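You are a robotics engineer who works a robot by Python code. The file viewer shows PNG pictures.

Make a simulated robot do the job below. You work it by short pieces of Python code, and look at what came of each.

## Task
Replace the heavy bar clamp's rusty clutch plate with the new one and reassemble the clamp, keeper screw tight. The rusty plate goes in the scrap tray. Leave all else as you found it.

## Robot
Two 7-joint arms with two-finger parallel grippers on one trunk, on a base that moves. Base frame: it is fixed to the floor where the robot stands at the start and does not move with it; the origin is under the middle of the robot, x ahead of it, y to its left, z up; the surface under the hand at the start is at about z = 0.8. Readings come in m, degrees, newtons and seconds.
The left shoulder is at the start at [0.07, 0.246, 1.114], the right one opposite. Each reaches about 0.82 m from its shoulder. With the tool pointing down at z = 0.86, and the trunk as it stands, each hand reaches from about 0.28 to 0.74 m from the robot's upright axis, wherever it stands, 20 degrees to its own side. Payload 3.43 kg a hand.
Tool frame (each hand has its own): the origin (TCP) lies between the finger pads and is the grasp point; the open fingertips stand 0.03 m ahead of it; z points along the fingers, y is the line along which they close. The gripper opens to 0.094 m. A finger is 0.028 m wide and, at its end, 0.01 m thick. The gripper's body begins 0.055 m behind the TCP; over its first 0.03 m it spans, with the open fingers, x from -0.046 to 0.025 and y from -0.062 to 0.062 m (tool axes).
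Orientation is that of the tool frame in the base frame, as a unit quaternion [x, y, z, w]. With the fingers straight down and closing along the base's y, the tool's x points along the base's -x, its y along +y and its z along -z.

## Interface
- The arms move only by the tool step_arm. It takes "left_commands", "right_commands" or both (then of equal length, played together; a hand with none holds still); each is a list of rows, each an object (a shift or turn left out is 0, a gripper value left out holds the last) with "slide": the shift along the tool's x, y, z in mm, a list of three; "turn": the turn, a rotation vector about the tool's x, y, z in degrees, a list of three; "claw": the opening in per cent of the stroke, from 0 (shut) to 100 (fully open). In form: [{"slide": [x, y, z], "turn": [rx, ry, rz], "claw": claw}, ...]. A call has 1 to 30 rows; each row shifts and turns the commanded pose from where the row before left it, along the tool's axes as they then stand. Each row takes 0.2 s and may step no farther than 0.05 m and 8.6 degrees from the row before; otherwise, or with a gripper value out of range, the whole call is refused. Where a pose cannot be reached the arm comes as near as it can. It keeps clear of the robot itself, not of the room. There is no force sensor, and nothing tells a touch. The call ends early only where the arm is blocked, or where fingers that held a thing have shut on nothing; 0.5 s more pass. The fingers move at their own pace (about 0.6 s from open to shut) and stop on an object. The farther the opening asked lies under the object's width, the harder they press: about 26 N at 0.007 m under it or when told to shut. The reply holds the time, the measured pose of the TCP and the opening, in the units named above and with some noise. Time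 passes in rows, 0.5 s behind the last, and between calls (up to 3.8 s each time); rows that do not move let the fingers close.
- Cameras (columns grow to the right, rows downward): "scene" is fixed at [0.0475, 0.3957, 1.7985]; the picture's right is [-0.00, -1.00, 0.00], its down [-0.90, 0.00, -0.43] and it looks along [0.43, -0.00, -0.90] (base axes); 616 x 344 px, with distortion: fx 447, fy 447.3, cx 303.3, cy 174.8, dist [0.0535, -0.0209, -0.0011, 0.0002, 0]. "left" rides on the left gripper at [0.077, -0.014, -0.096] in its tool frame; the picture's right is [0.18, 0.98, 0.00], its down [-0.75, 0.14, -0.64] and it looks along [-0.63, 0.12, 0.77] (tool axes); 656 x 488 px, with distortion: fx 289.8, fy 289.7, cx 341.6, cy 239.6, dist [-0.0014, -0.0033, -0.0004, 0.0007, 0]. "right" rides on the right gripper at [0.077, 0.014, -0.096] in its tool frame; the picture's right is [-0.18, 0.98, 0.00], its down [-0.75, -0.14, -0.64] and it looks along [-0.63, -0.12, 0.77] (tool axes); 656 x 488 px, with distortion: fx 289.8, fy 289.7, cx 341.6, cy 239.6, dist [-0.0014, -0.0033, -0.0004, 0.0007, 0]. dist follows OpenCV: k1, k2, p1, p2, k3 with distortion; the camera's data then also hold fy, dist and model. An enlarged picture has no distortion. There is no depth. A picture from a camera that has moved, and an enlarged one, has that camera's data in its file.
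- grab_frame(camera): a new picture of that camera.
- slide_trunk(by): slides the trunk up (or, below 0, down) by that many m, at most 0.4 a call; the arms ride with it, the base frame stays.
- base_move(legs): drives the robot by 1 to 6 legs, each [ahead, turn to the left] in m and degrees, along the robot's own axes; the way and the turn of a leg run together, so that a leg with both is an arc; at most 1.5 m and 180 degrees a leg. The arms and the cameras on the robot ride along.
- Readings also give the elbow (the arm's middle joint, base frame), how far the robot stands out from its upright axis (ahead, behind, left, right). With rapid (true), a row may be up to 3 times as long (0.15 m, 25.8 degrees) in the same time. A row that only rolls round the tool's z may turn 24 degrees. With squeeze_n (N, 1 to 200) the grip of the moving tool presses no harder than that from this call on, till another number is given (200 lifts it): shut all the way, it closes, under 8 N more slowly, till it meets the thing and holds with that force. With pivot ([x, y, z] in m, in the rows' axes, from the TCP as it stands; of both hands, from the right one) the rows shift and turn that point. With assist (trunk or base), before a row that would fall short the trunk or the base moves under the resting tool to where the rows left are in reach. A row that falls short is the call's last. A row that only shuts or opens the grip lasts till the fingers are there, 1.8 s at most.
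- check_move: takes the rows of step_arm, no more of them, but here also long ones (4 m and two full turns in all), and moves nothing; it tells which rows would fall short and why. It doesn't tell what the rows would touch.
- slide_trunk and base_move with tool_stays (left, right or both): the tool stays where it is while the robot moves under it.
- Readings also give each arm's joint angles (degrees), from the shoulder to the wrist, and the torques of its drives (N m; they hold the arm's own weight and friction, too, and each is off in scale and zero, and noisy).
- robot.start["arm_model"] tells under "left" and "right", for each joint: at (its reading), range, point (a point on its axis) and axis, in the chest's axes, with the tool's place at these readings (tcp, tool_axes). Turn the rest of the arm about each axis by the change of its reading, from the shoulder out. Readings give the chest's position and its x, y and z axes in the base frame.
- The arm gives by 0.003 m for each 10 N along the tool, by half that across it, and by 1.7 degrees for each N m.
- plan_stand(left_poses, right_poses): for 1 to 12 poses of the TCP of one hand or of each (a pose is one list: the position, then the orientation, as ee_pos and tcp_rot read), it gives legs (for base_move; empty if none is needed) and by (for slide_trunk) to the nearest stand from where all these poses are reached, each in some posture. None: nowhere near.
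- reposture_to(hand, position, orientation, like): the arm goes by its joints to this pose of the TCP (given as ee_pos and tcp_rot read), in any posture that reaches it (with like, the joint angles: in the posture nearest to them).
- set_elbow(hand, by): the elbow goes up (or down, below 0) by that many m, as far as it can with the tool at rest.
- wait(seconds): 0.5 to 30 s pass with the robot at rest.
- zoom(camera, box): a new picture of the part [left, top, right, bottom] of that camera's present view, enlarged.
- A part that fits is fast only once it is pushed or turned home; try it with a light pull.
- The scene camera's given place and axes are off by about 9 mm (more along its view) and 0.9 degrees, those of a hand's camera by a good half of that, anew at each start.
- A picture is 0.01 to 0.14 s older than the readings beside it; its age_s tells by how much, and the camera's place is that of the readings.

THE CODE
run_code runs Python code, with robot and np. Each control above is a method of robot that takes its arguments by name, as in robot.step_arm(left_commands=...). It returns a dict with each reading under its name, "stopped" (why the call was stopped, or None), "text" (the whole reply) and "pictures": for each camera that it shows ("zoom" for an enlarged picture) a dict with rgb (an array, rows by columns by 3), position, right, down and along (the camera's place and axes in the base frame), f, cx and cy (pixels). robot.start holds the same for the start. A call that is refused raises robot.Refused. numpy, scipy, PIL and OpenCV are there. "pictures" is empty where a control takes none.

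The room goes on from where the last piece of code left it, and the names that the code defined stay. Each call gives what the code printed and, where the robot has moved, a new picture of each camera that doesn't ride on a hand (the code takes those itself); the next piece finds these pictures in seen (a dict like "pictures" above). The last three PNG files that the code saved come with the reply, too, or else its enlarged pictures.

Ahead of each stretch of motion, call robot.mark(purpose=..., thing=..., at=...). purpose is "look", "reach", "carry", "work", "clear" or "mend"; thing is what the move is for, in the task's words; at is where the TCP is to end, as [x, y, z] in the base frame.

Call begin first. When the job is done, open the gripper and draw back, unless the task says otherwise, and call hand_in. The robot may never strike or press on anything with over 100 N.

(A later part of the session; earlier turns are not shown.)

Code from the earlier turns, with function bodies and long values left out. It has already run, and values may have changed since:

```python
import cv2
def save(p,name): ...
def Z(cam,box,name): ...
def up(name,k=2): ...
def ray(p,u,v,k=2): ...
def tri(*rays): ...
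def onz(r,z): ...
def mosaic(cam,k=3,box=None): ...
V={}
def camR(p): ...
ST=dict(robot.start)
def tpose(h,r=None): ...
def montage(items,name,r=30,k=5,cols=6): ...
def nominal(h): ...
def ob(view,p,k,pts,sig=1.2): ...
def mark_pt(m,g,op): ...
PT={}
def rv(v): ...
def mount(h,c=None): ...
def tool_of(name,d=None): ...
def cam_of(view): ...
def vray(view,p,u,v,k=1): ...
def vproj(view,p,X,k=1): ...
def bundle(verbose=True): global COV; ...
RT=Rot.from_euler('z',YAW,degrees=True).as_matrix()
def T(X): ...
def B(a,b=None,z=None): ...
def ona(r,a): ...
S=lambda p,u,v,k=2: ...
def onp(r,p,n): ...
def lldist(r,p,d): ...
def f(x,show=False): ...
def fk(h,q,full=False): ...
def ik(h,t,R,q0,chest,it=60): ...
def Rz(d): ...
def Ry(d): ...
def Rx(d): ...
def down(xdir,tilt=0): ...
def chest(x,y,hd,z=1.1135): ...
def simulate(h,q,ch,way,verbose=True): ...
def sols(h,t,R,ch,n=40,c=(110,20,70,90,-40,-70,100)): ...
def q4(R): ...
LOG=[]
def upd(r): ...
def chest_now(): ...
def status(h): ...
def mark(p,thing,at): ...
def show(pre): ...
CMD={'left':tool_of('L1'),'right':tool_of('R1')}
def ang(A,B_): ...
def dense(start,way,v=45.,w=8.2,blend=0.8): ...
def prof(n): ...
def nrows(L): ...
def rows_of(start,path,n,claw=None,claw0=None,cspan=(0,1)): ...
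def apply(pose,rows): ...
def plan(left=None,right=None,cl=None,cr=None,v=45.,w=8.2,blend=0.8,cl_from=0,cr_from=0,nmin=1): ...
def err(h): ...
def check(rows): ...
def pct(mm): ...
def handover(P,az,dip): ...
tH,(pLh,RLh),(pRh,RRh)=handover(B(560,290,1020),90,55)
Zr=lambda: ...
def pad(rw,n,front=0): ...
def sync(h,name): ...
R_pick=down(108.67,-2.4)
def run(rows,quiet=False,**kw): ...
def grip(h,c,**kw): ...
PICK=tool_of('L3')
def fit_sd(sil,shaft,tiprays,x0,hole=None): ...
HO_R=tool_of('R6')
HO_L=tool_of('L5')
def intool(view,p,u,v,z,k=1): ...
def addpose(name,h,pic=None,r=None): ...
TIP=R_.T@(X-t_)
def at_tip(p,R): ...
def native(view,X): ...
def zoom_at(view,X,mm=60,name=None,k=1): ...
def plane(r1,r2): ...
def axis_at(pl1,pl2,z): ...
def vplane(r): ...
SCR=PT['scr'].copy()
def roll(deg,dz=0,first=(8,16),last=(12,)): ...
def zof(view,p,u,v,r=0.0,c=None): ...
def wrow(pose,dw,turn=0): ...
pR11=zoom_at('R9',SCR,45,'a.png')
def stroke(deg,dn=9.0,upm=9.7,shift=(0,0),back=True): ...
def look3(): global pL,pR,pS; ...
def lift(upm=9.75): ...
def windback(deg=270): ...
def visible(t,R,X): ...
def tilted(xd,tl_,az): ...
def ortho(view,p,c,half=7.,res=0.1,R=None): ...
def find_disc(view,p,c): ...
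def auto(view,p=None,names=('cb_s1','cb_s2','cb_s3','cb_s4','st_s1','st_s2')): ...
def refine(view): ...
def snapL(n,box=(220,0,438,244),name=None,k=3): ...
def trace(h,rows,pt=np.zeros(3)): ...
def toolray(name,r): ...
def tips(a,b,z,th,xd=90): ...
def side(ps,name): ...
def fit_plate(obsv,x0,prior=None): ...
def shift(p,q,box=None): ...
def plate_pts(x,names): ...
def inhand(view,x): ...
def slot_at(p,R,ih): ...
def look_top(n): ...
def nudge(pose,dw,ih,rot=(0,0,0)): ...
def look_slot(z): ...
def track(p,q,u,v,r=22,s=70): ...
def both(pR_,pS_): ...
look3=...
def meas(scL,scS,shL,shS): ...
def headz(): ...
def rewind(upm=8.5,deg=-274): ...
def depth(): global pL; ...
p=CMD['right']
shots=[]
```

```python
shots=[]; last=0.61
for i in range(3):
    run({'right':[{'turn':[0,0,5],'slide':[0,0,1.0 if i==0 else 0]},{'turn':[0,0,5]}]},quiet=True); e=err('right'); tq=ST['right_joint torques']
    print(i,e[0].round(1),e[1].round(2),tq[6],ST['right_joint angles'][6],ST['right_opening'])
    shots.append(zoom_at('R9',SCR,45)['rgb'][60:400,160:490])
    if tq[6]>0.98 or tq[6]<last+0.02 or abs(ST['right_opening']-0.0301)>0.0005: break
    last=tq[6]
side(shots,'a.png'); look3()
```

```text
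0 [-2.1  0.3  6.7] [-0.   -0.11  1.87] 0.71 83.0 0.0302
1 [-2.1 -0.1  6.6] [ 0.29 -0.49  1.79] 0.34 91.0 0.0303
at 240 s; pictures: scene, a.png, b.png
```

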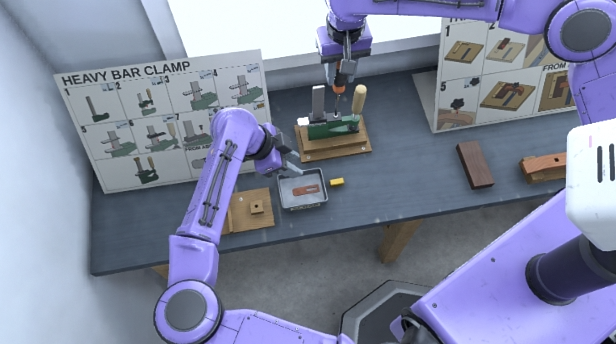

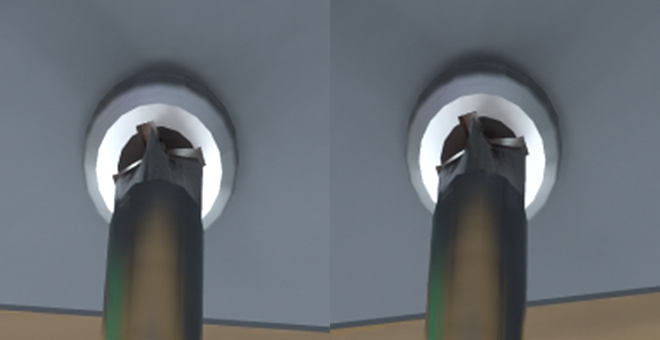

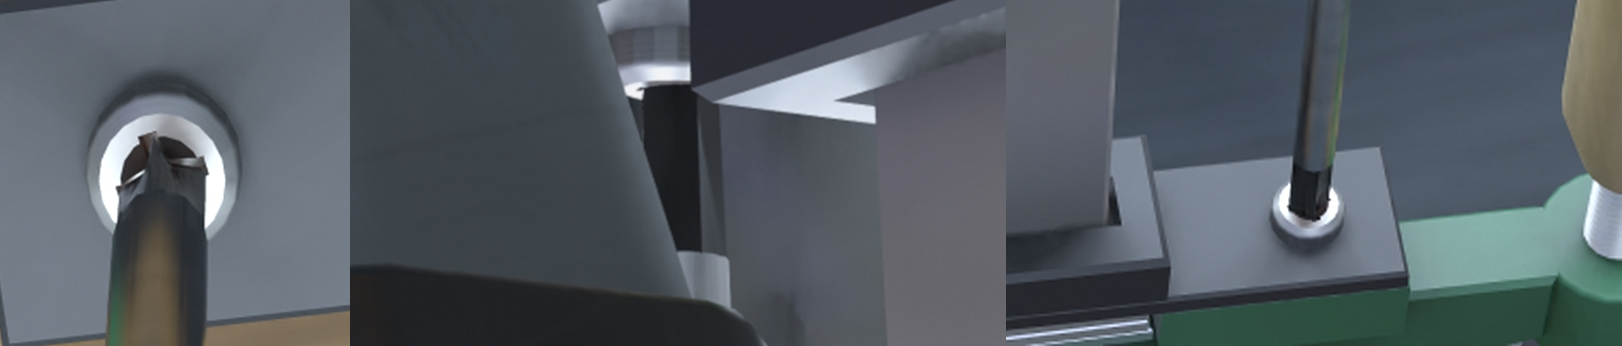

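```python
r=upd(robot.wait(seconds=0.5)); status('right'); print(err('right'))
V['R60']=mosaic('right',box=(220,0,438,320)); addpose('R60','right',V['R60'])
side([V['R7']['rgb'][280:960,100:560],V['R60']['rgb'][280:960,100:560],zoom_at('R9',SCR,45)['rgb'][60:400,160:490]],'a.png')
```

```text
right T [ 679.6  211.  1078. ] x [-1.     0.    -0.004] z [ 0.004  0.004 -1.   ] open 30.4 q [135.6, 2.8, 42.8, 68.1, -2.4, -94.3, 91.6] tq [8.95, 1.43, 1.49, -2.75, 0.25, 0.22, 0.37]
(array([-1.0232, -0.2192,  6.4506]), array([ 0.2032, -0.2524,  0.9777]))
at 241 s; pictures: scene, a.png
```

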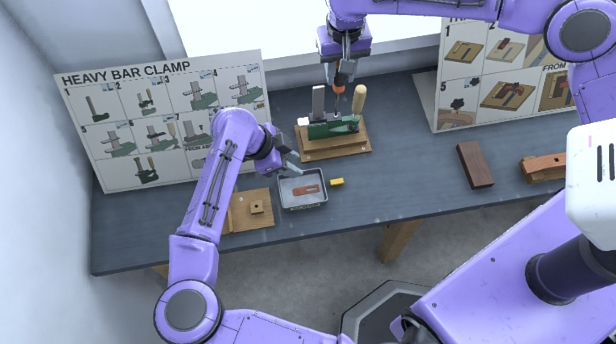

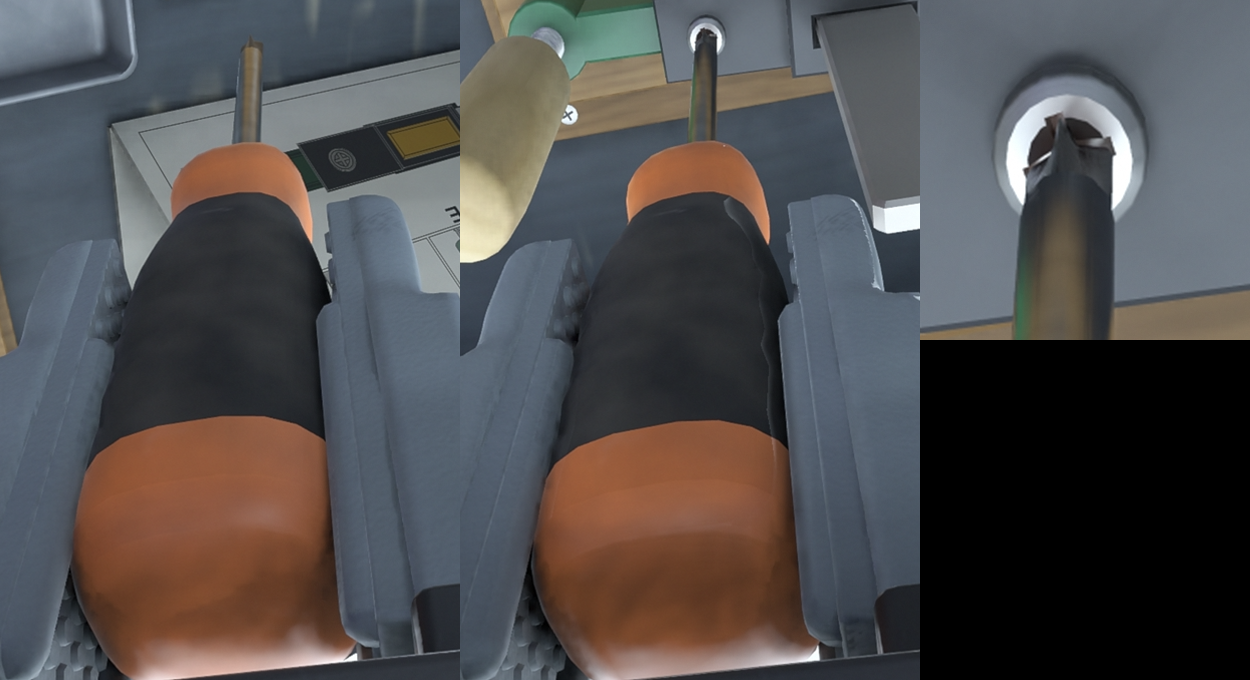

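```python
run({'right':[{'turn':[0,0,1]},{'turn':[0,0,1]}]})
side([zoom_at('R9',SCR,45)['rgb'][60:400,160:490]],'a.png')
```

```text
right T [ 678.4  210.4 1078.1] x [-0.999  0.035 -0.006] z [ 0.007  0.005 -1.   ] open 30.4 q [135.9, 2.5, 42.3, 68.3, -1.9, -93.9, 93.2] tq [9.8, 1.58, 1.24, -2.93, -0.15, 0.36, 0.29]
   err mm [-2.28 -0.88  6.55] deg [ 0.3  -0.38  1.02] t 241.6 chest z 1.1141
at 242 s; pictures: scene, a.png
```

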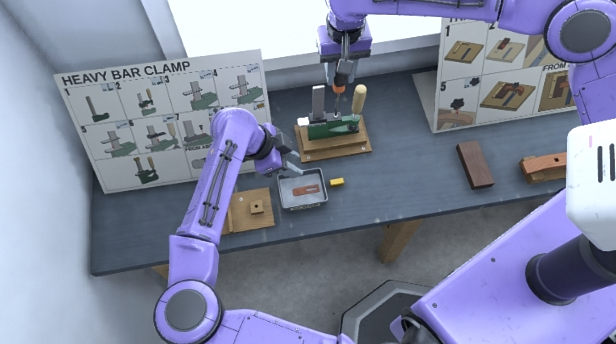

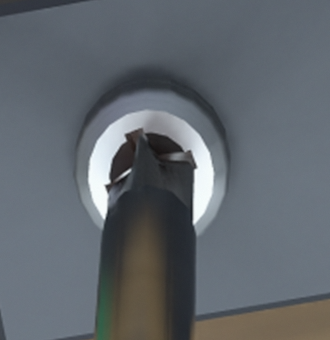

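```python
pRa,pLa,pSa=pR,pL,pS
look3(); pRb,pLb,pSb=pR,pL,pS
def crop(p,u,v,r=75,k=4): 
    return cv2.warpAffine(p['rgb'],np.array([[k,0,r*k-k*u],[0,k,r*k-k*v]],float),(2*r*k,2*r*k),flags=cv2.INTER_CUBIC)
side([crop(pRa,313,216),crop(pRb,313,234)],'a.png')
side([crop(pSa,302,205,45,6),crop(pSb,302,205,45,6)],'b.png')
side([crop(pLa,315,135,60,5),crop(pLb,315,135,60,5)],'c.png')
print(pRa['cx'],pRa['cy'],pRb['cx'],pRb['cy'])
```

```text
383.4 1804.1 383.4 1804.1
at 242 s; pictures: a.png, b.png, c.png
```

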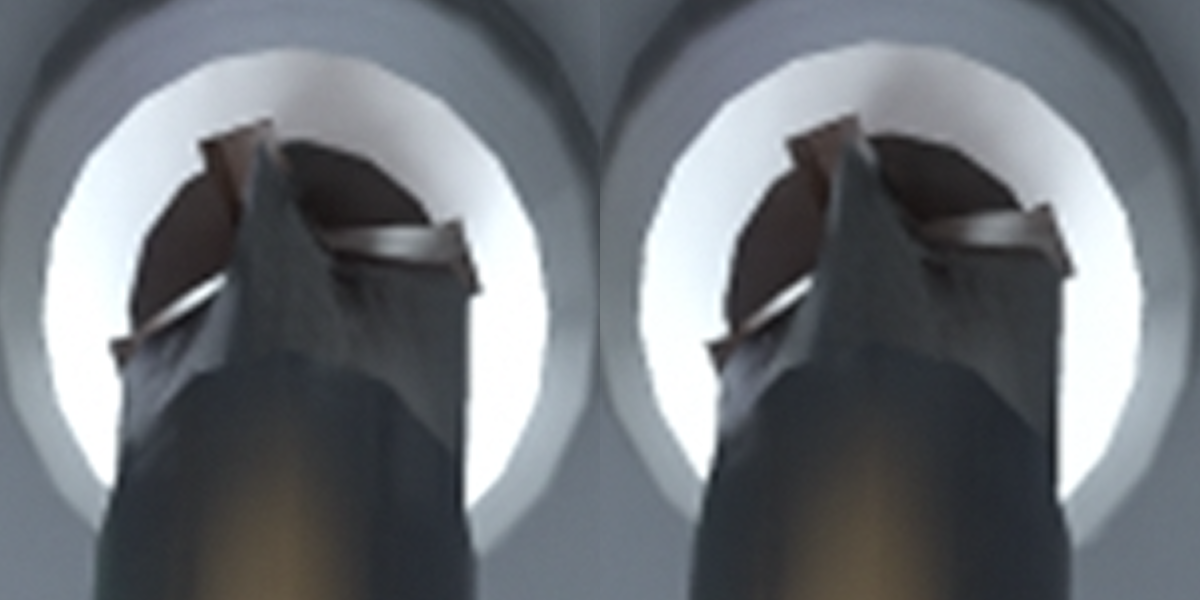

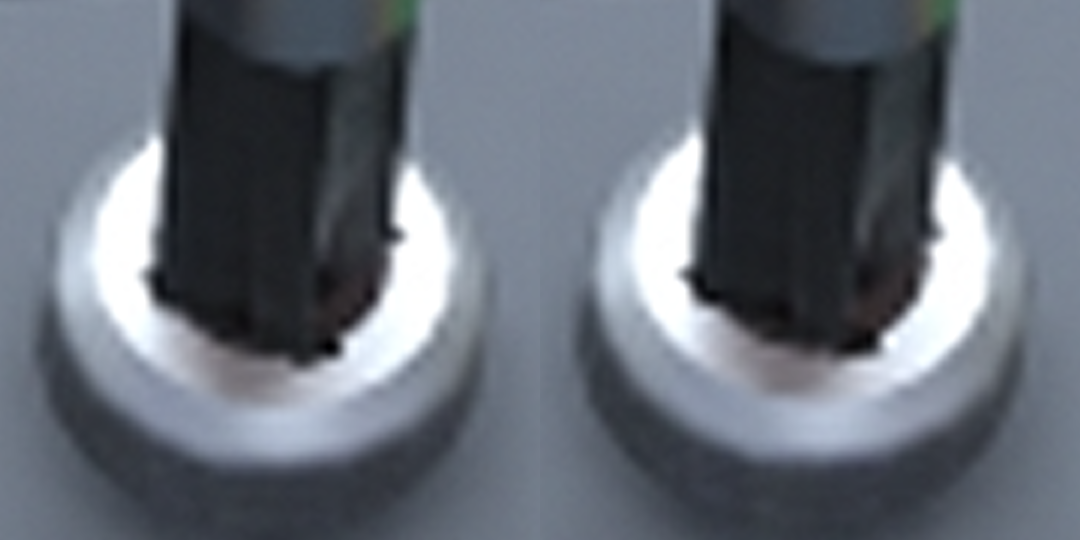

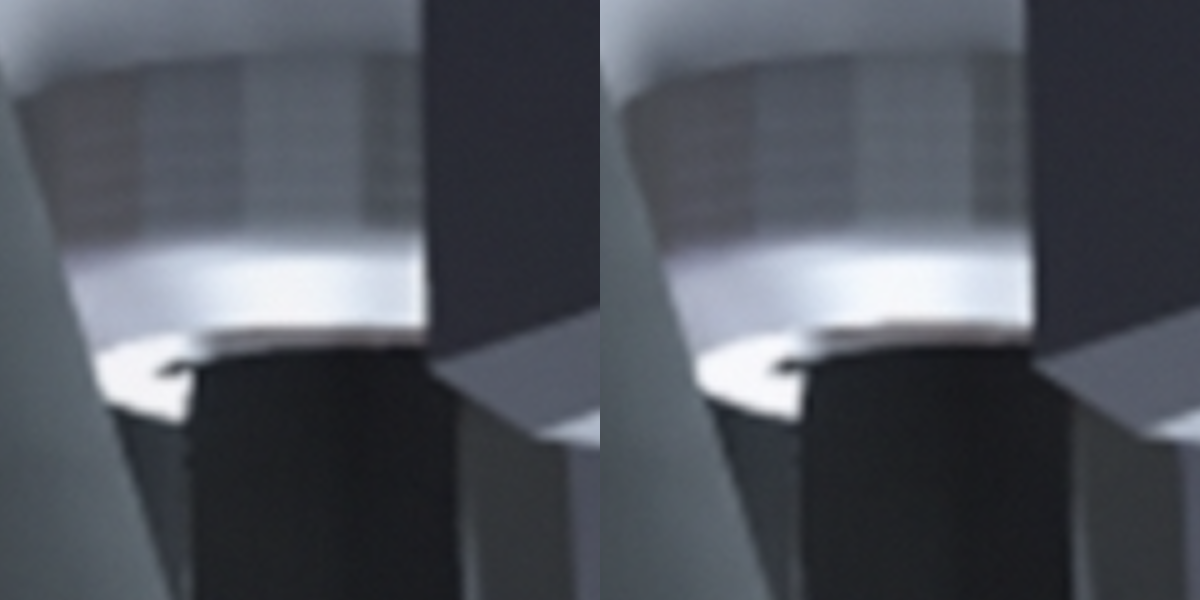

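```python
p=CMD['right']
mark('clear','keeper screw',p[0]+[0,0,.02])
run({'right':[wrow(p,[0,0,4],-1.5),wrow(p,[0,0,7]),wrow(p,[0,0,9])]},quiet=True)
look3(4); pR61=zoom_at('R7',tool_of('R7')[0]+tool_of('R7')[1]@TIP,45); addpose('R61','right',pR61); save(pR61,'a.png')
t,R=CMD['right']
PREL=(HO_L[0]-HO_L[1][:,2]*0.06,HO_L[1])
Rm=down(90,42)@Rz(-90); print(T(Rm[:,0]))
rl=plan(left=[(B(560,375,1030),Rm),PREL],cl=pct(45),blend=3)['left']
rr=plan(right=[(B(600,215,1103),down(181),30),HO_R],blend=1.2)['right']
n=len(rl)+3
rows={'left':pad(rl,n),'right':pad(rr,n,n-len(rr))}
c=robot.check_move(left_commands=rows['left'],right_commands=rows['right']); print(len(rl),len(rr),c['text']); trace('right',{'right':rr},TIP); trace('left',{'left':rl},np.array([0,0,.03]))
```

```text
[-1000.     0.    -0.]
24 9 every row is in reach
[[670, 212, 923], [648, 213, 926], [620, 215, 930], [599, 228, 929], [590, 259, 924], [581, 290, 922], [572, 321, 922], [564, 345, 924], [559, 356, 926]]
[[569, 326, 908], [568, 328, 915], [567, 331, 924], [566, 334, 934], [565, 336, 943], [564, 339, 952], [563, 341, 961], [562, 344, 971], [562, 347, 980], [561, 349, 989], [560, 352, 998], [560, 353, 1005], [560, 353, 1011], [559, 351, 1015], [559, 349, 1019], [559, 347, 1023], [559, 345, 1027], [559, 343, 1031], [559, 341, 1034], [559, 339, 1038], [559, 338, 1042], [559, 336, 1046], [560, 334, 1049], [560, 334, 1050]]
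at 243 s; pictures: scene, b.png, a.png
```

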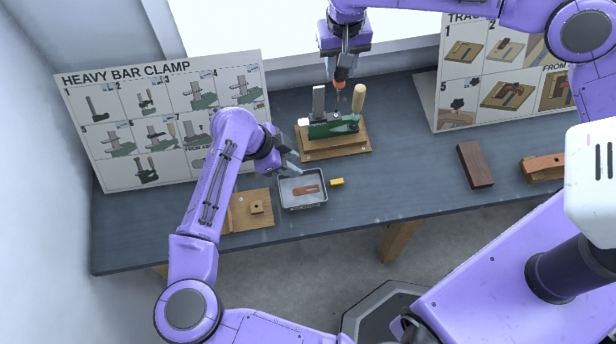

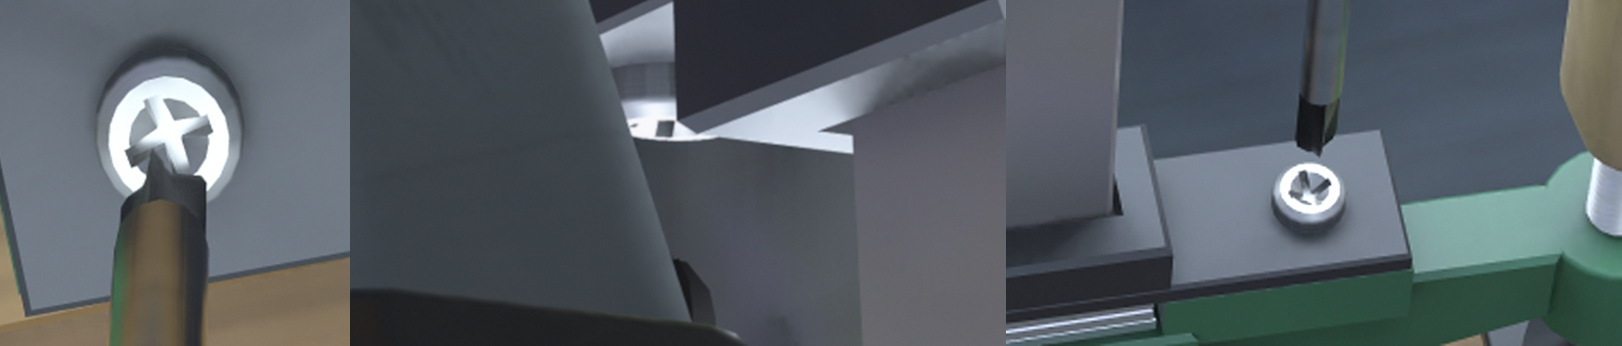

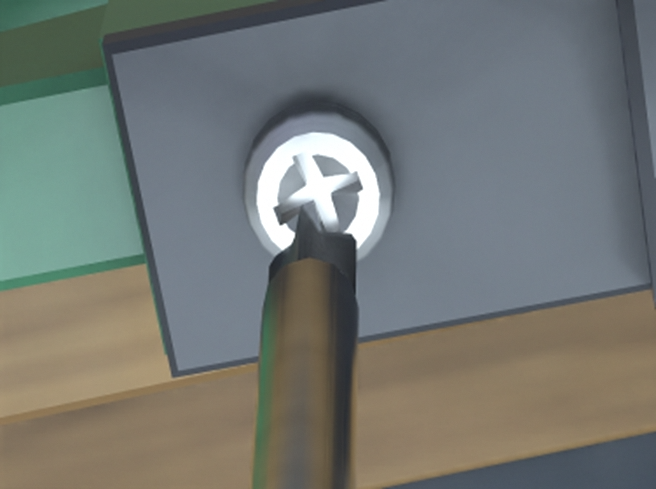

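```python
mark('carry','screwdriver',HO_R[0])
run(rows)
V['L62']=mosaic('left',box=(110,0,546,320)); addpose('L62','left',V['L62']); print(auto('L62'),refine('L62')); save(V['L62'],'a.png')
V['R62']=mosaic('right',box=(220,0,438,162)); addpose('R62','right',V['R62']); print(auto('R62'),refine('R62'))
print(intool('R61',pR61,302,205,.163),intool('R11',pR11,321,195,.165))
tr_,Rr_=tool_of('R62'); tl_,Rl_=tool_of('L62')
G=tr_+Rr_@np.array([-.0007,-.0002,.0555]); print('collar in left tool',Rl_.T@(G-tl_)*1e3,Rl_.T@Rr_[:,2])
```

```text
left T [ 560.1  359.4 1066.1] x [-0.003 -0.565  0.825] z [-0.002 -0.825 -0.565] open 45.3 q [124.1, 40.7, 48.8, 81.6, 23.6, -96.0, 111.3] tq [16.59, -1.74, 7.52, -3.41, 0.8, 0.37, 0.01]
   err mm [ 0.25  1.17 -1.42] deg [-0.36 -0.05 -0.21] t 248.8 chest z 1.1138
right T [ 557.7  260.  1066. ] x [-0.987 -0.138 -0.086] z [-0.007  0.564 -0.826] open 30.0 q [144.4, 17.6, 51.3, 106.7, -25.4, -38.5, 81.4] tq [12.47, 3.52, 5.79, -6.67, -0.04, 0.56, -0.11]
   err mm [-1.25  0.36 -0.4 ] deg [-0.12  0.15  0.28] t 248.8 chest z 1.1138
['cb_s1'] 0.1
['st_s1', 'st_s2'] 0.6
[  3.9523  -0.7365 163.    ] [  2.3054   0.2149 165.    ]
collar in left tool [ 2.265   1.8813 82.3287] [-0.9999  0.01    0.0021]
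at 249 s; pictures: scene, a.png
```

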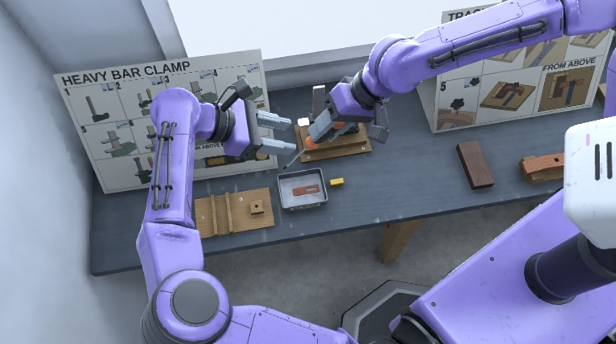

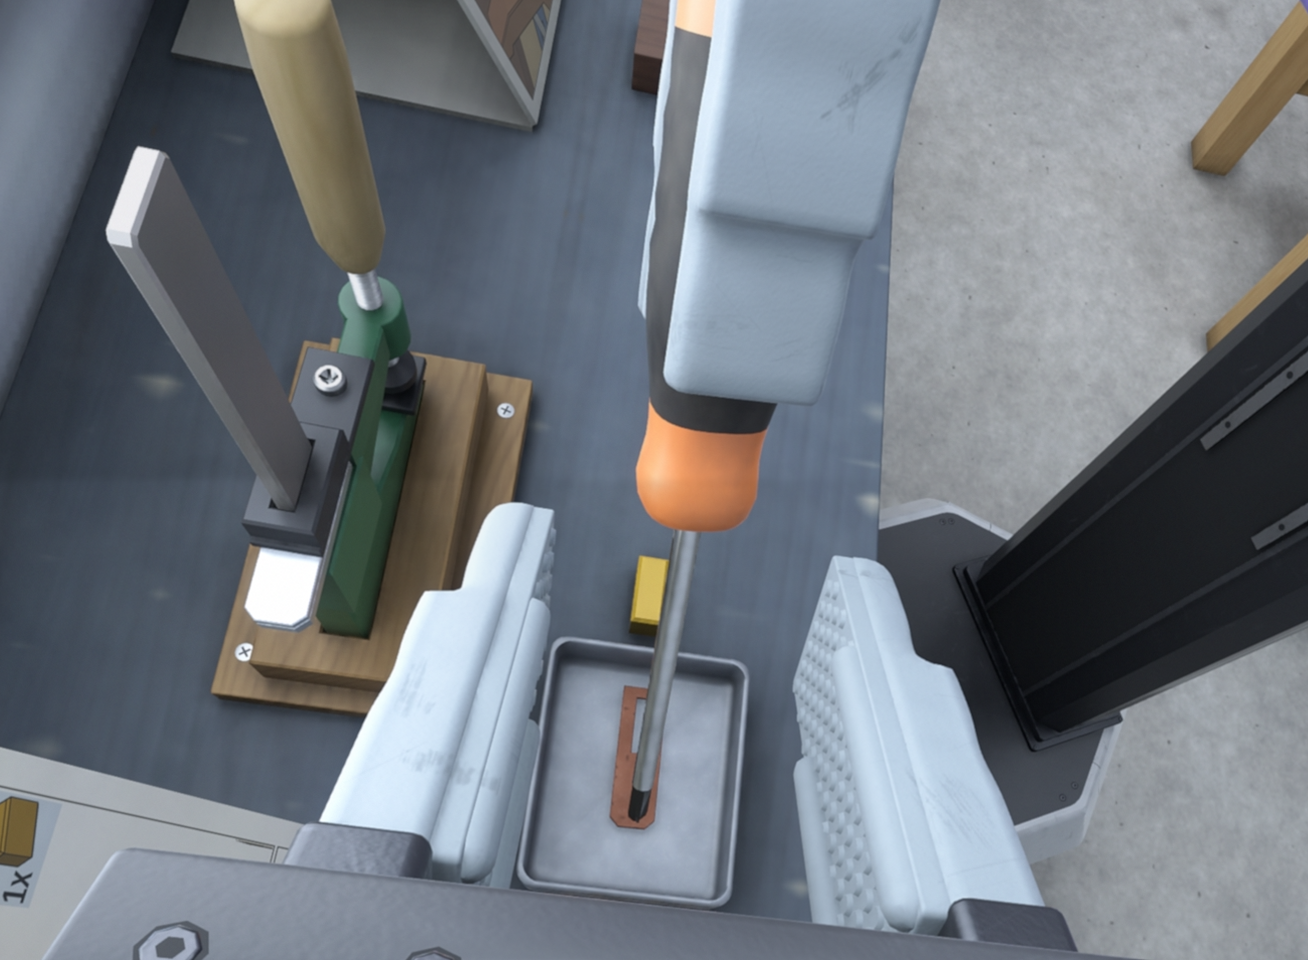

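```python
import inspect
for h in ('left','right'):
    status(h); print(err(h)); print(T(CMD[h][0]), np.round(CMD[h][1],3) if not hasattr(CMD[h][1],'as_matrix') else np.round(CMD[h][1].as_matrix(),3))
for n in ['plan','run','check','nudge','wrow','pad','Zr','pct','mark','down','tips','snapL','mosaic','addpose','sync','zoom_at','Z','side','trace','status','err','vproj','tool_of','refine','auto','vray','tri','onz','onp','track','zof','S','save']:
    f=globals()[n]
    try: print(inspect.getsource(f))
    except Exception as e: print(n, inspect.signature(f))
print(list(V.keys())); print({k:np.round(v,1) for k,v in PT.items()})
```

```text
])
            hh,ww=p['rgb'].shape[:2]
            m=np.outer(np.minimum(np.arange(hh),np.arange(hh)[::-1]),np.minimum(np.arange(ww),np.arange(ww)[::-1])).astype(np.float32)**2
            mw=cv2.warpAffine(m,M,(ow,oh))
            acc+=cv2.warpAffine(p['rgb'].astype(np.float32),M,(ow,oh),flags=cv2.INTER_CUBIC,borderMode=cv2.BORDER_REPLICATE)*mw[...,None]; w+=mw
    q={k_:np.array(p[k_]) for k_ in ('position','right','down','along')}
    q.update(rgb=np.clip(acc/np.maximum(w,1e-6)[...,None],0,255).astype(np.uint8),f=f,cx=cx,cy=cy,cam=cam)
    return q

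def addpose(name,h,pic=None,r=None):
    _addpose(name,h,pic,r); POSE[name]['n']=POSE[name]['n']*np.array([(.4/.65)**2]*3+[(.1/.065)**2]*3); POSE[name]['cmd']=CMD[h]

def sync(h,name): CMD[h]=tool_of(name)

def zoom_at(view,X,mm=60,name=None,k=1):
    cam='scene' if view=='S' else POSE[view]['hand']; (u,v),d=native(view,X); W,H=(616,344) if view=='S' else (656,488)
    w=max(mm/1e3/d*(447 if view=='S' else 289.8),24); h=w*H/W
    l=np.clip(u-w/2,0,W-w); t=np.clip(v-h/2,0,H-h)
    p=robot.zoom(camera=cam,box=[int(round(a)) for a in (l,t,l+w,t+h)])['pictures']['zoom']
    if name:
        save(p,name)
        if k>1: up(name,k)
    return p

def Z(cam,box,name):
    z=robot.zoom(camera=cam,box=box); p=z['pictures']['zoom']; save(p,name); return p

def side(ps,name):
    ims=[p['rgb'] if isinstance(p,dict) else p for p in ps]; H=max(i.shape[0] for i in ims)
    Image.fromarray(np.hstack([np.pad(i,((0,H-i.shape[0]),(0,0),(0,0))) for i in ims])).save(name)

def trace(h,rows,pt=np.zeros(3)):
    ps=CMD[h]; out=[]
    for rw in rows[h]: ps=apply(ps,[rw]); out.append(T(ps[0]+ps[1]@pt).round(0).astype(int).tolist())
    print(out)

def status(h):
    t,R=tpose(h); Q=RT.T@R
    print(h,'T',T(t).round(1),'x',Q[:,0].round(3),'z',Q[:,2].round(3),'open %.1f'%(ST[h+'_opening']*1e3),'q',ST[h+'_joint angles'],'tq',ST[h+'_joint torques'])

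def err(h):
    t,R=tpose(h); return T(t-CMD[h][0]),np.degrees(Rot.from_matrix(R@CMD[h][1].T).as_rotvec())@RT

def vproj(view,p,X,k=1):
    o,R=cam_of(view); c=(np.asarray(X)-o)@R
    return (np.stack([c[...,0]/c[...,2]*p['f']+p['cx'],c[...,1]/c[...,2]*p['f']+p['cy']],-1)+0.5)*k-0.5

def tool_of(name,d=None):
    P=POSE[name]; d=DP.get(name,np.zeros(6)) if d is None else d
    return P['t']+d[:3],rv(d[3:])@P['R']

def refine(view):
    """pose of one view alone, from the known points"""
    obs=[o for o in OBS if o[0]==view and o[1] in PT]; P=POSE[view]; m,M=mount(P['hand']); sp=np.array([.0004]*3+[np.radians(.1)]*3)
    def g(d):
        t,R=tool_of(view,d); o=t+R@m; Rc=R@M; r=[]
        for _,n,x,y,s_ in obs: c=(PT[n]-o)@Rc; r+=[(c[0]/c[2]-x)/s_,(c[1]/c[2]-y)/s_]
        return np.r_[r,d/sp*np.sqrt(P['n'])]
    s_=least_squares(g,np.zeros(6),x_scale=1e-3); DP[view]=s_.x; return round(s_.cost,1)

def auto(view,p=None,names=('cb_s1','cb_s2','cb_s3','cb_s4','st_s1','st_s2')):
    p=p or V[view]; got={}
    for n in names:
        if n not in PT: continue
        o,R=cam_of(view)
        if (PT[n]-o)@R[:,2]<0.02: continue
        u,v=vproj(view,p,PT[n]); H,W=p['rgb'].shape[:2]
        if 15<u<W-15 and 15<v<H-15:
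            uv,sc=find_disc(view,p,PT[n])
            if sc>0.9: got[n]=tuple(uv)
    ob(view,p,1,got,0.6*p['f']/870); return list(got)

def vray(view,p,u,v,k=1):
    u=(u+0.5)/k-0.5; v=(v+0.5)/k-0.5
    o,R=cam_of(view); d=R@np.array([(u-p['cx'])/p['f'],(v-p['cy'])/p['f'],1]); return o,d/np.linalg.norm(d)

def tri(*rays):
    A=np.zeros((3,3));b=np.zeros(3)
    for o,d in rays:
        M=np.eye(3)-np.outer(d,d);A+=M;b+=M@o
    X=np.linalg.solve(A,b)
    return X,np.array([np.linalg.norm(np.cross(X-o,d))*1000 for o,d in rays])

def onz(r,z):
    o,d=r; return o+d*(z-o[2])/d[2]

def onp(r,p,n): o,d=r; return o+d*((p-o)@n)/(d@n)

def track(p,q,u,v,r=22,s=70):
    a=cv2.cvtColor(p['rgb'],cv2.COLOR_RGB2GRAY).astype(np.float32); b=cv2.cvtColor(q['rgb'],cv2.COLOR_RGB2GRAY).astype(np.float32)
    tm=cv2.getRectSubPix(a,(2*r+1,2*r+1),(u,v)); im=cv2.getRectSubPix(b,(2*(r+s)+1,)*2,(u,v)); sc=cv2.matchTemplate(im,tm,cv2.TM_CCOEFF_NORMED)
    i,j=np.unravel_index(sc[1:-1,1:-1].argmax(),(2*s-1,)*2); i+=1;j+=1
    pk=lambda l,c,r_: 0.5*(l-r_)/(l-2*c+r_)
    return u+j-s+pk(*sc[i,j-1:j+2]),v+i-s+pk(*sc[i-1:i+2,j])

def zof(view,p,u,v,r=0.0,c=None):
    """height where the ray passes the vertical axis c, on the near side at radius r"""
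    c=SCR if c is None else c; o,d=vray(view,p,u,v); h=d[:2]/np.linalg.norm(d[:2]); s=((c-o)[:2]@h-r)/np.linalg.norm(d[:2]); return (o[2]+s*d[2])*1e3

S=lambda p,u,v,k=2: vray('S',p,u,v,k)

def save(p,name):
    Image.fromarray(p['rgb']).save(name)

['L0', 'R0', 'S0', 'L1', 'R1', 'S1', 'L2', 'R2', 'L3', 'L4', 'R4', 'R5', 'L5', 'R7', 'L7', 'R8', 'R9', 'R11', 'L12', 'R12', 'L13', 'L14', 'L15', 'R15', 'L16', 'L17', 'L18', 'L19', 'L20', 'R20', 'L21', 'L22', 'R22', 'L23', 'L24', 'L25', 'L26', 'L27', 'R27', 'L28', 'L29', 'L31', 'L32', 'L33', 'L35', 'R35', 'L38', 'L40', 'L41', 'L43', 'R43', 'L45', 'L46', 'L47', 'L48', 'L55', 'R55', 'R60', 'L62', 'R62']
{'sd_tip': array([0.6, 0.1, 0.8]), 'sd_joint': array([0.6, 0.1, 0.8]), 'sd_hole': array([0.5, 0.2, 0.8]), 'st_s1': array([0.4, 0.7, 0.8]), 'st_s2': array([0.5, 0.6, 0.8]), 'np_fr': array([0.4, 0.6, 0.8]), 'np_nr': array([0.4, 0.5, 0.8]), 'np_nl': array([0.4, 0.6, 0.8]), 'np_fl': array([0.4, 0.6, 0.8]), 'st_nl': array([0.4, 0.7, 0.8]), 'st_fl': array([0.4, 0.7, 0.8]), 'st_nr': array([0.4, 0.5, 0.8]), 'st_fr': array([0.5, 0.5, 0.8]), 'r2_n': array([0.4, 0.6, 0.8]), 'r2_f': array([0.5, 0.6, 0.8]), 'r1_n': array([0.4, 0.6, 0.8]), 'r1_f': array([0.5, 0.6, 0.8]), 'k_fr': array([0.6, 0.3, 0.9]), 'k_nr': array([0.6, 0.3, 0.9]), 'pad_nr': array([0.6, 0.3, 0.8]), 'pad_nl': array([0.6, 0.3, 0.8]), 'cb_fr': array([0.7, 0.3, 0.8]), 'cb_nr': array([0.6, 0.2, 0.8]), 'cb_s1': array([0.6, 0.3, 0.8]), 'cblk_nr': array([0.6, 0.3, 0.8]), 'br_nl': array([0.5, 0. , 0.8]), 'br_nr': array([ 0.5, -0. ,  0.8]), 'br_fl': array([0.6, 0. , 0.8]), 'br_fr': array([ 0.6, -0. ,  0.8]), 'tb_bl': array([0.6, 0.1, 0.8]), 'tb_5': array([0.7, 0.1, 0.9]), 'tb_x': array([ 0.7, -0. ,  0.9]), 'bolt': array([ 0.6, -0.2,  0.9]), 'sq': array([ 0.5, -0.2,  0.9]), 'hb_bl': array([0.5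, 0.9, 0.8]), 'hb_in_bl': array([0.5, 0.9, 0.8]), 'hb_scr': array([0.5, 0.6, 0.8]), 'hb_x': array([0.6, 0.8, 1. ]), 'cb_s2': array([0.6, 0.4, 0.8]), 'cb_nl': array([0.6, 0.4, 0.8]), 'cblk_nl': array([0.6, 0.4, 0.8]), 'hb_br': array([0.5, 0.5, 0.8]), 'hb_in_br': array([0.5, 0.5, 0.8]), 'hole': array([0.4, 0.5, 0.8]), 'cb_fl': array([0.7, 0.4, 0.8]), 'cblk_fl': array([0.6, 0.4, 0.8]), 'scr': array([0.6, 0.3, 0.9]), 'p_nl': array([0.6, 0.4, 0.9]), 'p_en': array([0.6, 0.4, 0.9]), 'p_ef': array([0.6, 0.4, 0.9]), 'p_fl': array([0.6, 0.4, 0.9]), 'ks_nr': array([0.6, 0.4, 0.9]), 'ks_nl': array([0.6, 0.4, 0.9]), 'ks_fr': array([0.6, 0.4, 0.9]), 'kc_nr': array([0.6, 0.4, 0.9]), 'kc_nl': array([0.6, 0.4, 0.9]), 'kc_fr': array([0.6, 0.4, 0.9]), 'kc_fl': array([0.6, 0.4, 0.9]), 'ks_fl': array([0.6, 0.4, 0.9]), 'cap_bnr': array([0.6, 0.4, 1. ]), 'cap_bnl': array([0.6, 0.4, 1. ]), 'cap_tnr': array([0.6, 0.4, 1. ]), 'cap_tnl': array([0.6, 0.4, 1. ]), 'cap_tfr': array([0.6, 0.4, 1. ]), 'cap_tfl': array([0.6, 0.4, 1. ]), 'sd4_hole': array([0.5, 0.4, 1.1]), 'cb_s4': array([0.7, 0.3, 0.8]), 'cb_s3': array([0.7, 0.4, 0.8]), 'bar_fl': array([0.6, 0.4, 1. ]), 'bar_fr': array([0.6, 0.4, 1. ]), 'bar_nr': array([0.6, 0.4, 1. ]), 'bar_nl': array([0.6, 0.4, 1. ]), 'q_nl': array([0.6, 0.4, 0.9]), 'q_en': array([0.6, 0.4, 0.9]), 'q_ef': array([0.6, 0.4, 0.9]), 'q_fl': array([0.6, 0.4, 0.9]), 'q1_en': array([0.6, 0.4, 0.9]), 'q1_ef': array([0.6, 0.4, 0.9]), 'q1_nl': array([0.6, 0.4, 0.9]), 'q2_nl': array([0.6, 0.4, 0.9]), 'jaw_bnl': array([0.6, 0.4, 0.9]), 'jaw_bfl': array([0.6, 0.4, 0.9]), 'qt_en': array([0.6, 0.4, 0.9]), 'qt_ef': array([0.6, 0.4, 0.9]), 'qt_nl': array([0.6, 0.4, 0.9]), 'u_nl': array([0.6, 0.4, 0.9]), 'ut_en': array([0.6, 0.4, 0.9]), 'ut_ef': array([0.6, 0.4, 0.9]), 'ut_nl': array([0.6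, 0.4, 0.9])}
at 249 s; pictures: none, as the robot has not moved
```

```python
for h in ('left','right'):
    status(h); print(err(h)); print(T(CMD[h][0]), np.round(RT.T@CMD[h][1],3))
```

```text
left T [ 560.1  359.4 1066.1] x [-0.003 -0.565  0.825] z [-0.002 -0.825 -0.565] open 45.3 q [124.1, 40.7, 48.8, 81.6, 23.6, -96.0, 111.3] tq [16.59, -1.74, 7.52, -3.41, 0.8, 0.37, 0.01]
(array([ 0.2507,  1.1675, -1.4194]), array([-0.3639, -0.053 , -0.2093]))
[ 559.8362  358.1832 1067.5194] [[-0.    -1.     0.001]
 [-0.571 -0.001 -0.821]
 [ 0.821 -0.001 -0.571]]
right T [ 557.7  260.  1066. ] x [-0.987 -0.138 -0.086] z [-0.007  0.564 -0.826] open 30.0 q [144.4, 17.6, 51.3, 106.7, -25.4, -38.5, 81.4] tq [12.47, 3.52, 5.79, -6.67, -0.04, 0.56, -0.11]
(array([-1.254 ,  0.3573, -0.4001]), array([-0.117 ,  0.1542,  0.2836]))
[ 558.9914  259.6678 1066.4001] [[-0.987 -0.16  -0.002]
 [-0.133  0.814  0.565]
 [-0.089  0.558 -0.825]]
at 249 s; pictures: none, as the robot has not moved
```

```python
pl=robot.grab_frame(camera='left')['pictures']['left']; pr=robot.grab_frame(camera='right')['pictures']['right']; ps=robot.grab_frame(camera='scene')['pictures']['scene']
side([pl,pr],'a.png'); save(ps,'b.png')
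```

```text
at 249 s; pictures: a.png, b.png
```

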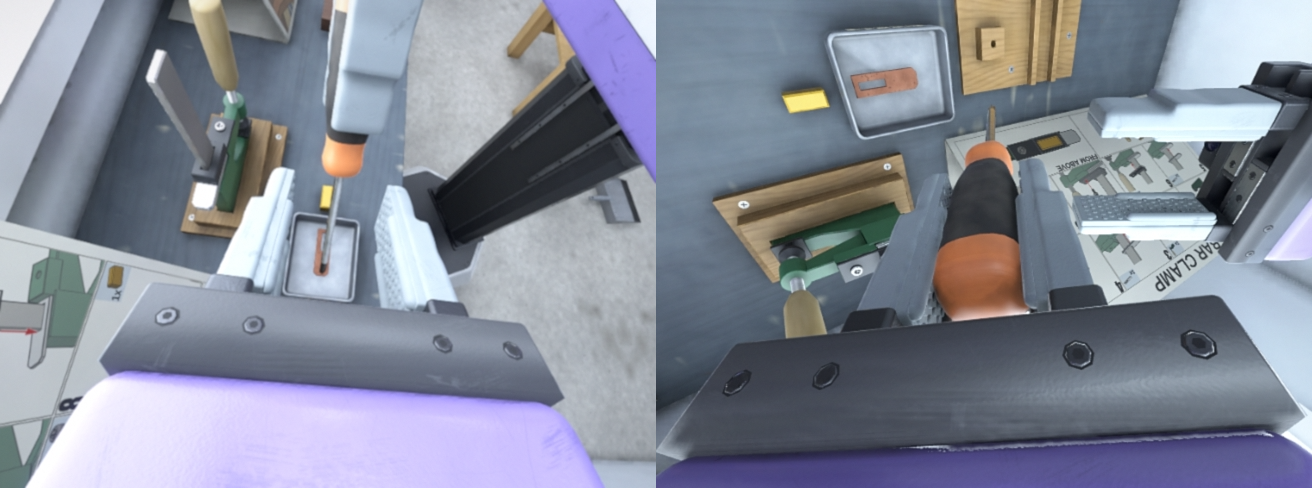

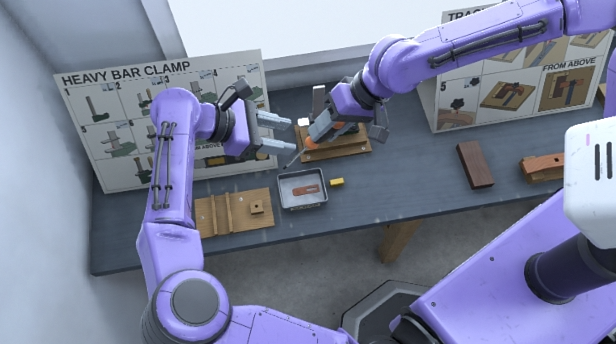

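```python
t,R=CMD['left']
tgt=t+R@np.array([2.0,1.7,61.5])/1e3
print(T(tgt),T(HO_L[0]))
mark('reach','screwdriver',tgt)
rows={'left':[{'slide':[1.6,1.5,36],'turn':[0,0,0]},{'slide':[0.4,0.2,19.5],'turn':[0,0,0]},{'slide':[0,0,6],'turn':[0,0,0]},{'slide':[0,0,0],'turn':[0,0,0],'claw':0}]}
run(rows)
status('right')
pl=robot.grab_frame(camera='left')['pictures']['left']; pr=robot.grab_frame(camera='right')['pictures']['right']
side([pl,pr],'a.png')
```

```text
[ 558.1891  306.5314 1034.0752] [ 559.8879  308.9057 1033.289 ]
left T [ 559.   307.3 1032.8] x [-0.003 -0.566  0.824] z [-0.005 -0.824 -0.566] open 27.1 q [123.2, 38.7, 48.2, 89.7, 19.4, -83.2, 105.9] tq [15.7, -1.86, 7.54, -3.86, 0.69, 0.48, 0.01]
   err mm [ 0.8   0.79 -1.28] deg [-0.32  0.05 -0.36] t 250.3 chest z 1.1138
right T [ 557.6  261.  1066.3] x [-0.987 -0.136 -0.087] z [-0.005  0.564 -0.826] open 30.1 q [144.4, 17.5, 51.3, 106.6, -25.4, -38.5, 81.4] tq [12.86, 2.61, 6.28, -6.16, 0.11, 0.7, -0.09]
at 250 s; pictures: scene, a.png
```

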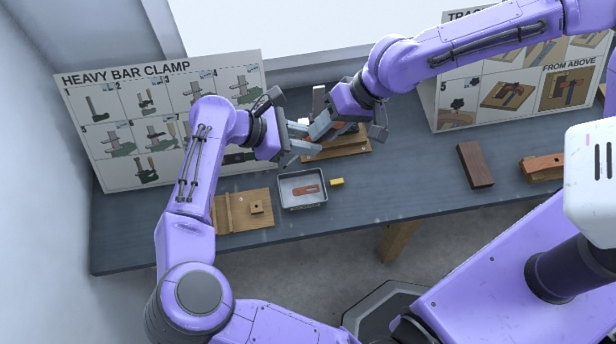

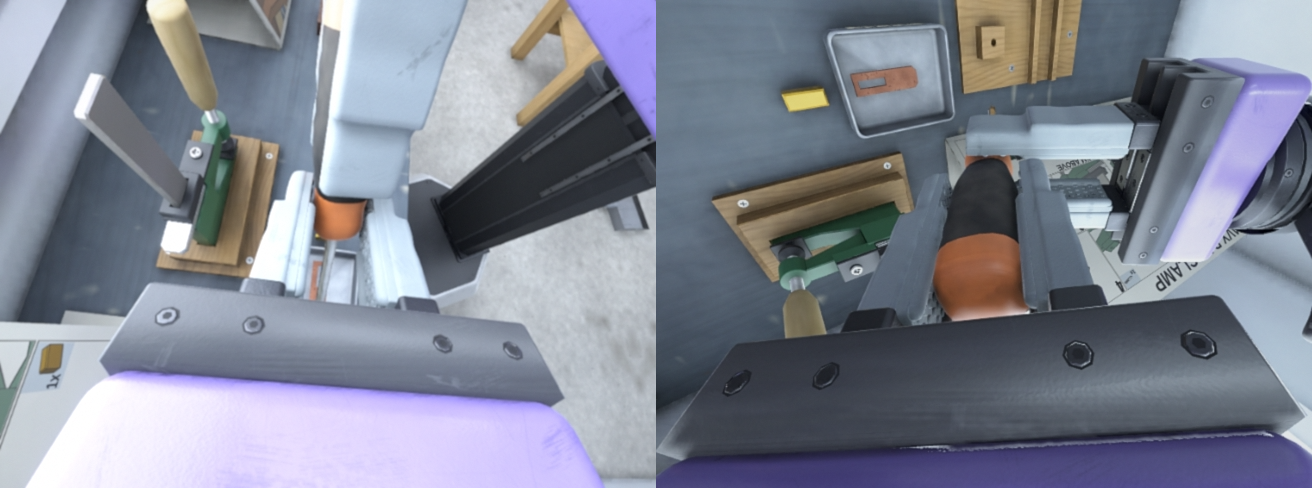

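```python
print(len(LOG), LOG[0].keys())
for i,l in enumerate(LOG[:14]):
    try:
        print(i,l['t'],'L',T(np.array(l['left_ee_pos'])).round(0),l['left_joint angles'],'R',T(np.array(l['right_ee_pos'])).round(0),'chest',l['chest position'],'elb',T(np.array(l['left_elbow'])).round(0) if 'left_elbow' in l else None)
    except Exception as e: print(i,e)
print(T(PICK[0]) if isinstance(PICK,tuple) else T(PICK)); print((RT.T@RRh).round(3))
```

```text
109 dict_keys(['stopped', 'text', 't', 'left_ee_pos', 'left_tcp_rot', 'left_opening', 'left_joint angles', 'left_joint torques', 'left_elbow', 'right_ee_pos', 'right_tcp_rot', 'right_opening', 'right_joint angles', 'right_joint torques', 'right_elbow', 'trunk travel left (down, up)', 'robot x, y, heading', 'stands out', 'chest position', 'chest axes'])
0 2.3 L [ 284.  557. 1056.] [169.7, -11.2, -42.1, 121.6, 36.9, -69.7, -31.1] R [ 598.  224. 1130.] chest [0.1491, 0.0473, 1.1133] elb [ 198.  268. 1392.]
1 6.2 L [539. 110. 890.] [135.9, -15.9, 46.4, 96.7, -17.4, -55.3, -6.9] R [ 614.   71. 1225.] chest [0.1486, 0.0479, 1.1135] elb [ 340.  265. 1298.]
2 7.9 L [541.  72. 834.] [119.8, -17.9, 50.9, 89.7, -35.4, -59.4, 2.0] R [ 614.   71. 1225.] chest [0.149, 0.0478, 1.1136] elb [ 377.  270. 1231.]
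3 8.7 L [541.  72. 833.] [119.9, -17.9, 50.8, 89.7, -35.4, -59.3, 1.9] R [ 614.   71. 1225.] chest [0.149, 0.0477, 1.1136] elb [ 382.  270. 1231.]
4 14.2 L [ 559.  308. 1034.] [136.0, 24.1, 25.1, 89.5, 44.2, -85.8, 90.4] R [ 561.  212. 1133.] chest [0.1481, 0.0483, 1.1122] elb [ 256.  454. 1288.]
5 15.9 L [ 559.  309. 1034.] [136.0, 24.1, 25.1, 89.5, 44.2, -85.7, 90.2] R [ 562.  261. 1067.] chest [0.1476, 0.0479, 1.1145] elb [ 256.  454. 1288.]
6 16.9 L [ 559.  308. 1034.] [136.1, 24.1, 25.1, 89.6, 44.1, -85.7, 90.1] R [ 559.  260. 1066.] chest [0.1476, 0.0478, 1.1144] elb [ 256.  454. 1288.]
7 18.4 L [ 559.  355. 1068.] [137.0, 27.0, 24.4, 82.4, 45.9, -97.2, 97.3] R [ 559.  259. 1066.] chest [0.1478, 0.0477, 1.1144] elb [ 244.  464. 1290.]
8 20.9 L [ 559.  355. 1068.] [136.9, 27.0, 24.5, 82.4, 45.9, -97.2, 97.3] R [ 680.  212. 1087.] chest [0.1476, 0.0478, 1.1143] elb [ 244.  464. 1290.]
9 22.5 L [ 560.  355. 1068.] [137.0, 27.0, 24.5, 82.4, 45.9, -97.2, 97.4] R [ 680.  211. 1079.] chest [0.1472, 0.047, 1.1125] elb [ 244.  464. 1290.]
10 26.3 L [ 559.  355. 1069.] [137.0, 27.0, 24.5, 82.4, 45.9, -97.3, 97.4] R [ 679.  210. 1080.] chest [0.1466, 0.0474, 1.1134] elb [ 246.  462. 1287.]
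11 29.8 L [ 560.  356. 1069.] [137.0, 27.0, 24.5, 82.4, 45.9, -97.3, 97.4] R [ 680.  211. 1088.] chest [0.1481, 0.0481, 1.1132] elb [ 245.  464. 1291.]
12 33.5 L [ 560.  355. 1069.] [136.8, 27.0, 24.4, 82.5, 45.8, -97.0, 97.1] R [ 679.  210. 1081.] chest [0.148, 0.0486, 1.1155] elb [ 249.  463. 1288.]
13 37.1 L [ 560.  355. 1068.] [136.9, 27.0, 24.5, 82.5, 45.8, -97.1, 97.2] R [ 681.  211. 1088.] chest [0.1483, 0.0478, 1.115] elb [ 247.  464. 1289.]
[542.0405  71.3451 833.1521]
[[-1.    -0.     0.   ]
 [ 0.     0.819  0.574]
 [-0.     0.574 -0.819]]
at 250 s; pictures: none, as the robot has not moved
```

```python
tR,RR_=CMD['right']
WAITR=(B(615,70,1225),RRh)
rr=plan(right=[(tR-RR_[:,2]*0.105,RR_),WAITR])['right']
rr=[{'slide':[0,0,0],'turn':[0,0,0],'claw':pct(58)}]+rr
Pk=PICK[0] if isinstance(PICK,tuple) else PICK
wayL=[(B(515,215,950),down(185,-15)),(B(538,108,885),down(118,-4)),(Pk+B(0,0,14),R_pick)]
rl=plan(left=wayL)['left']
print(len(rr),len(rl))
trace('right',{'right':rr}); trace('left',{'left':rl}); trace('left',{'left':rl},np.array([-.113,0,.0208])); trace('left',{'left':rl},np.array([.105,0,.0208]))
check({'right':rr})
n=max(len(rr),len(rl)+4)
rows={'left':pad(rl,n,4),'right':pad(rr,n,0)}
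check(rows)
print(T(np.array(ST['left_elbow'])))
```

```text
9 23
[[559, 260, 1066], [559, 250, 1080], [559, 232, 1107], [559, 208, 1141], [569, 178, 1165], [583, 144, 1184], [598, 111, 1203], [609, 84, 1218], [615, 70, 1225]]
[[557, 303, 1031], [554, 297, 1025], [550, 289, 1018], [546, 281, 1011], [543, 274, 1004], [539, 266, 997], [535, 258, 989], [531, 250, 982], [528, 242, 975], [524, 234, 968], [520, 226, 960], [517, 218, 953], [517, 208, 946], [519, 196, 938], [522, 183, 931], [525, 170, 923], [527, 158, 915], [530, 145, 908], [533, 133, 900], [535, 120, 893], [538, 106, 882], [541, 83, 860], [542, 71, 847]]
[[561, 353, 927], [567, 350, 924], [574, 344, 920], [581, 338, 917], [588, 329, 914], [595, 319, 912], [602, 308, 910], [607, 295, 908], [612, 281, 907], [615, 266, 905], [617, 249, 903], [618, 232, 902], [621, 209, 898], [624, 182, 892], [624, 154, 887], [623, 128, 882], [620, 102, 877], [615, 77, 872], [608, 53, 867], [600, 30, 862], [590, 7, 853], [582, -20, 833], [578, -35, 822]]
[[552, 225, 1104], [538, 217, 1095], [522, 209, 1083], [506, 202, 1070], [490, 197, 1057], [475, 194, 1043], [461, 192, 1030], [448, 192, 1016], [436, 193, 1002], [426, 196, 989], [418, 199, 976], [411, 204, 963], [410, 207, 952], [413, 209, 942], [419, 211, 932], [426, 212, 922], [435, 213, 911], [446, 212, 901], [459, 210, 891], [473, 207, 881], [488, 199, 868], [501, 182, 844], [508, 172, 831]]
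9 rows: every row is in reach
27 rows: every row is in reach
[ 237.6751  508.626  1226.    ]
at 250 s; pictures: scene
```

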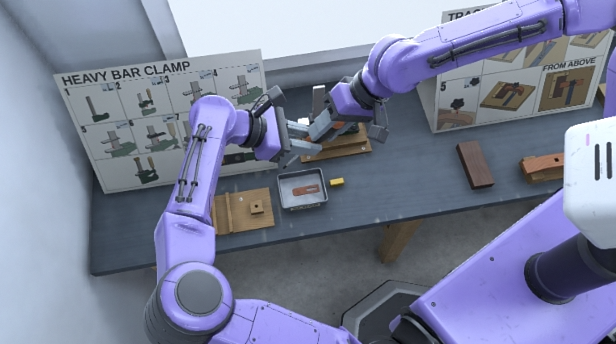

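```python
mark('clear','screwdriver',WAITR[0])
run({'right':rr})
status('left')
pl=robot.grab_frame(camera='left')['pictures']['left']; pr=robot.grab_frame(camera='right')['pictures']['right']
side([pl,pr],'a.png')
print({k:(V[k]['rgb'].shape,V[k]['f'],V[k]['cx'],V[k]['cy']) for k in ('L2','L3','L4','L5')})
```

```text
right T [ 615.4   69.5 1225.9] x [-1.    -0.007  0.004] z [-0.007  0.576 -0.818] open 58.7 q [154.5, 54.5, 60.0, 106.9, -14.8, -84.2, 96.1] tq [9.65, -4.94, 7.03, -5.14, 0.13, 0.48, -0.05]
   err mm [ 0.41 -0.5   0.9 ] deg [0.14 0.22 0.37] t 253.2 chest z 1.1145
left T [ 560.1  306.5 1032.8] x [-0.002 -0.566  0.824] z [-0.001 -0.824 -0.566] open 27.1 q [123.1, 38.7, 48.1, 89.7, 19.3, -83.0, 105.8] tq [16.31, -1.71, 7.96, -3.02, 0.84, 0.28, 0.04]
{'L2': ((960, 1308, 3), 869.4000000000001, 694.8000000000001, 718.8), 'L3': ((960, 654, 3), 869.4000000000001, 364.80000000000007, 718.8), 'L4': ((960, 1308, 3), 869.4000000000001, 694.8000000000001, 718.8), 'L5': ((486, 978, 3), 869.4000000000001, 364.80000000000007, 718.8)}
at 253 s; pictures: scene, a.png
```

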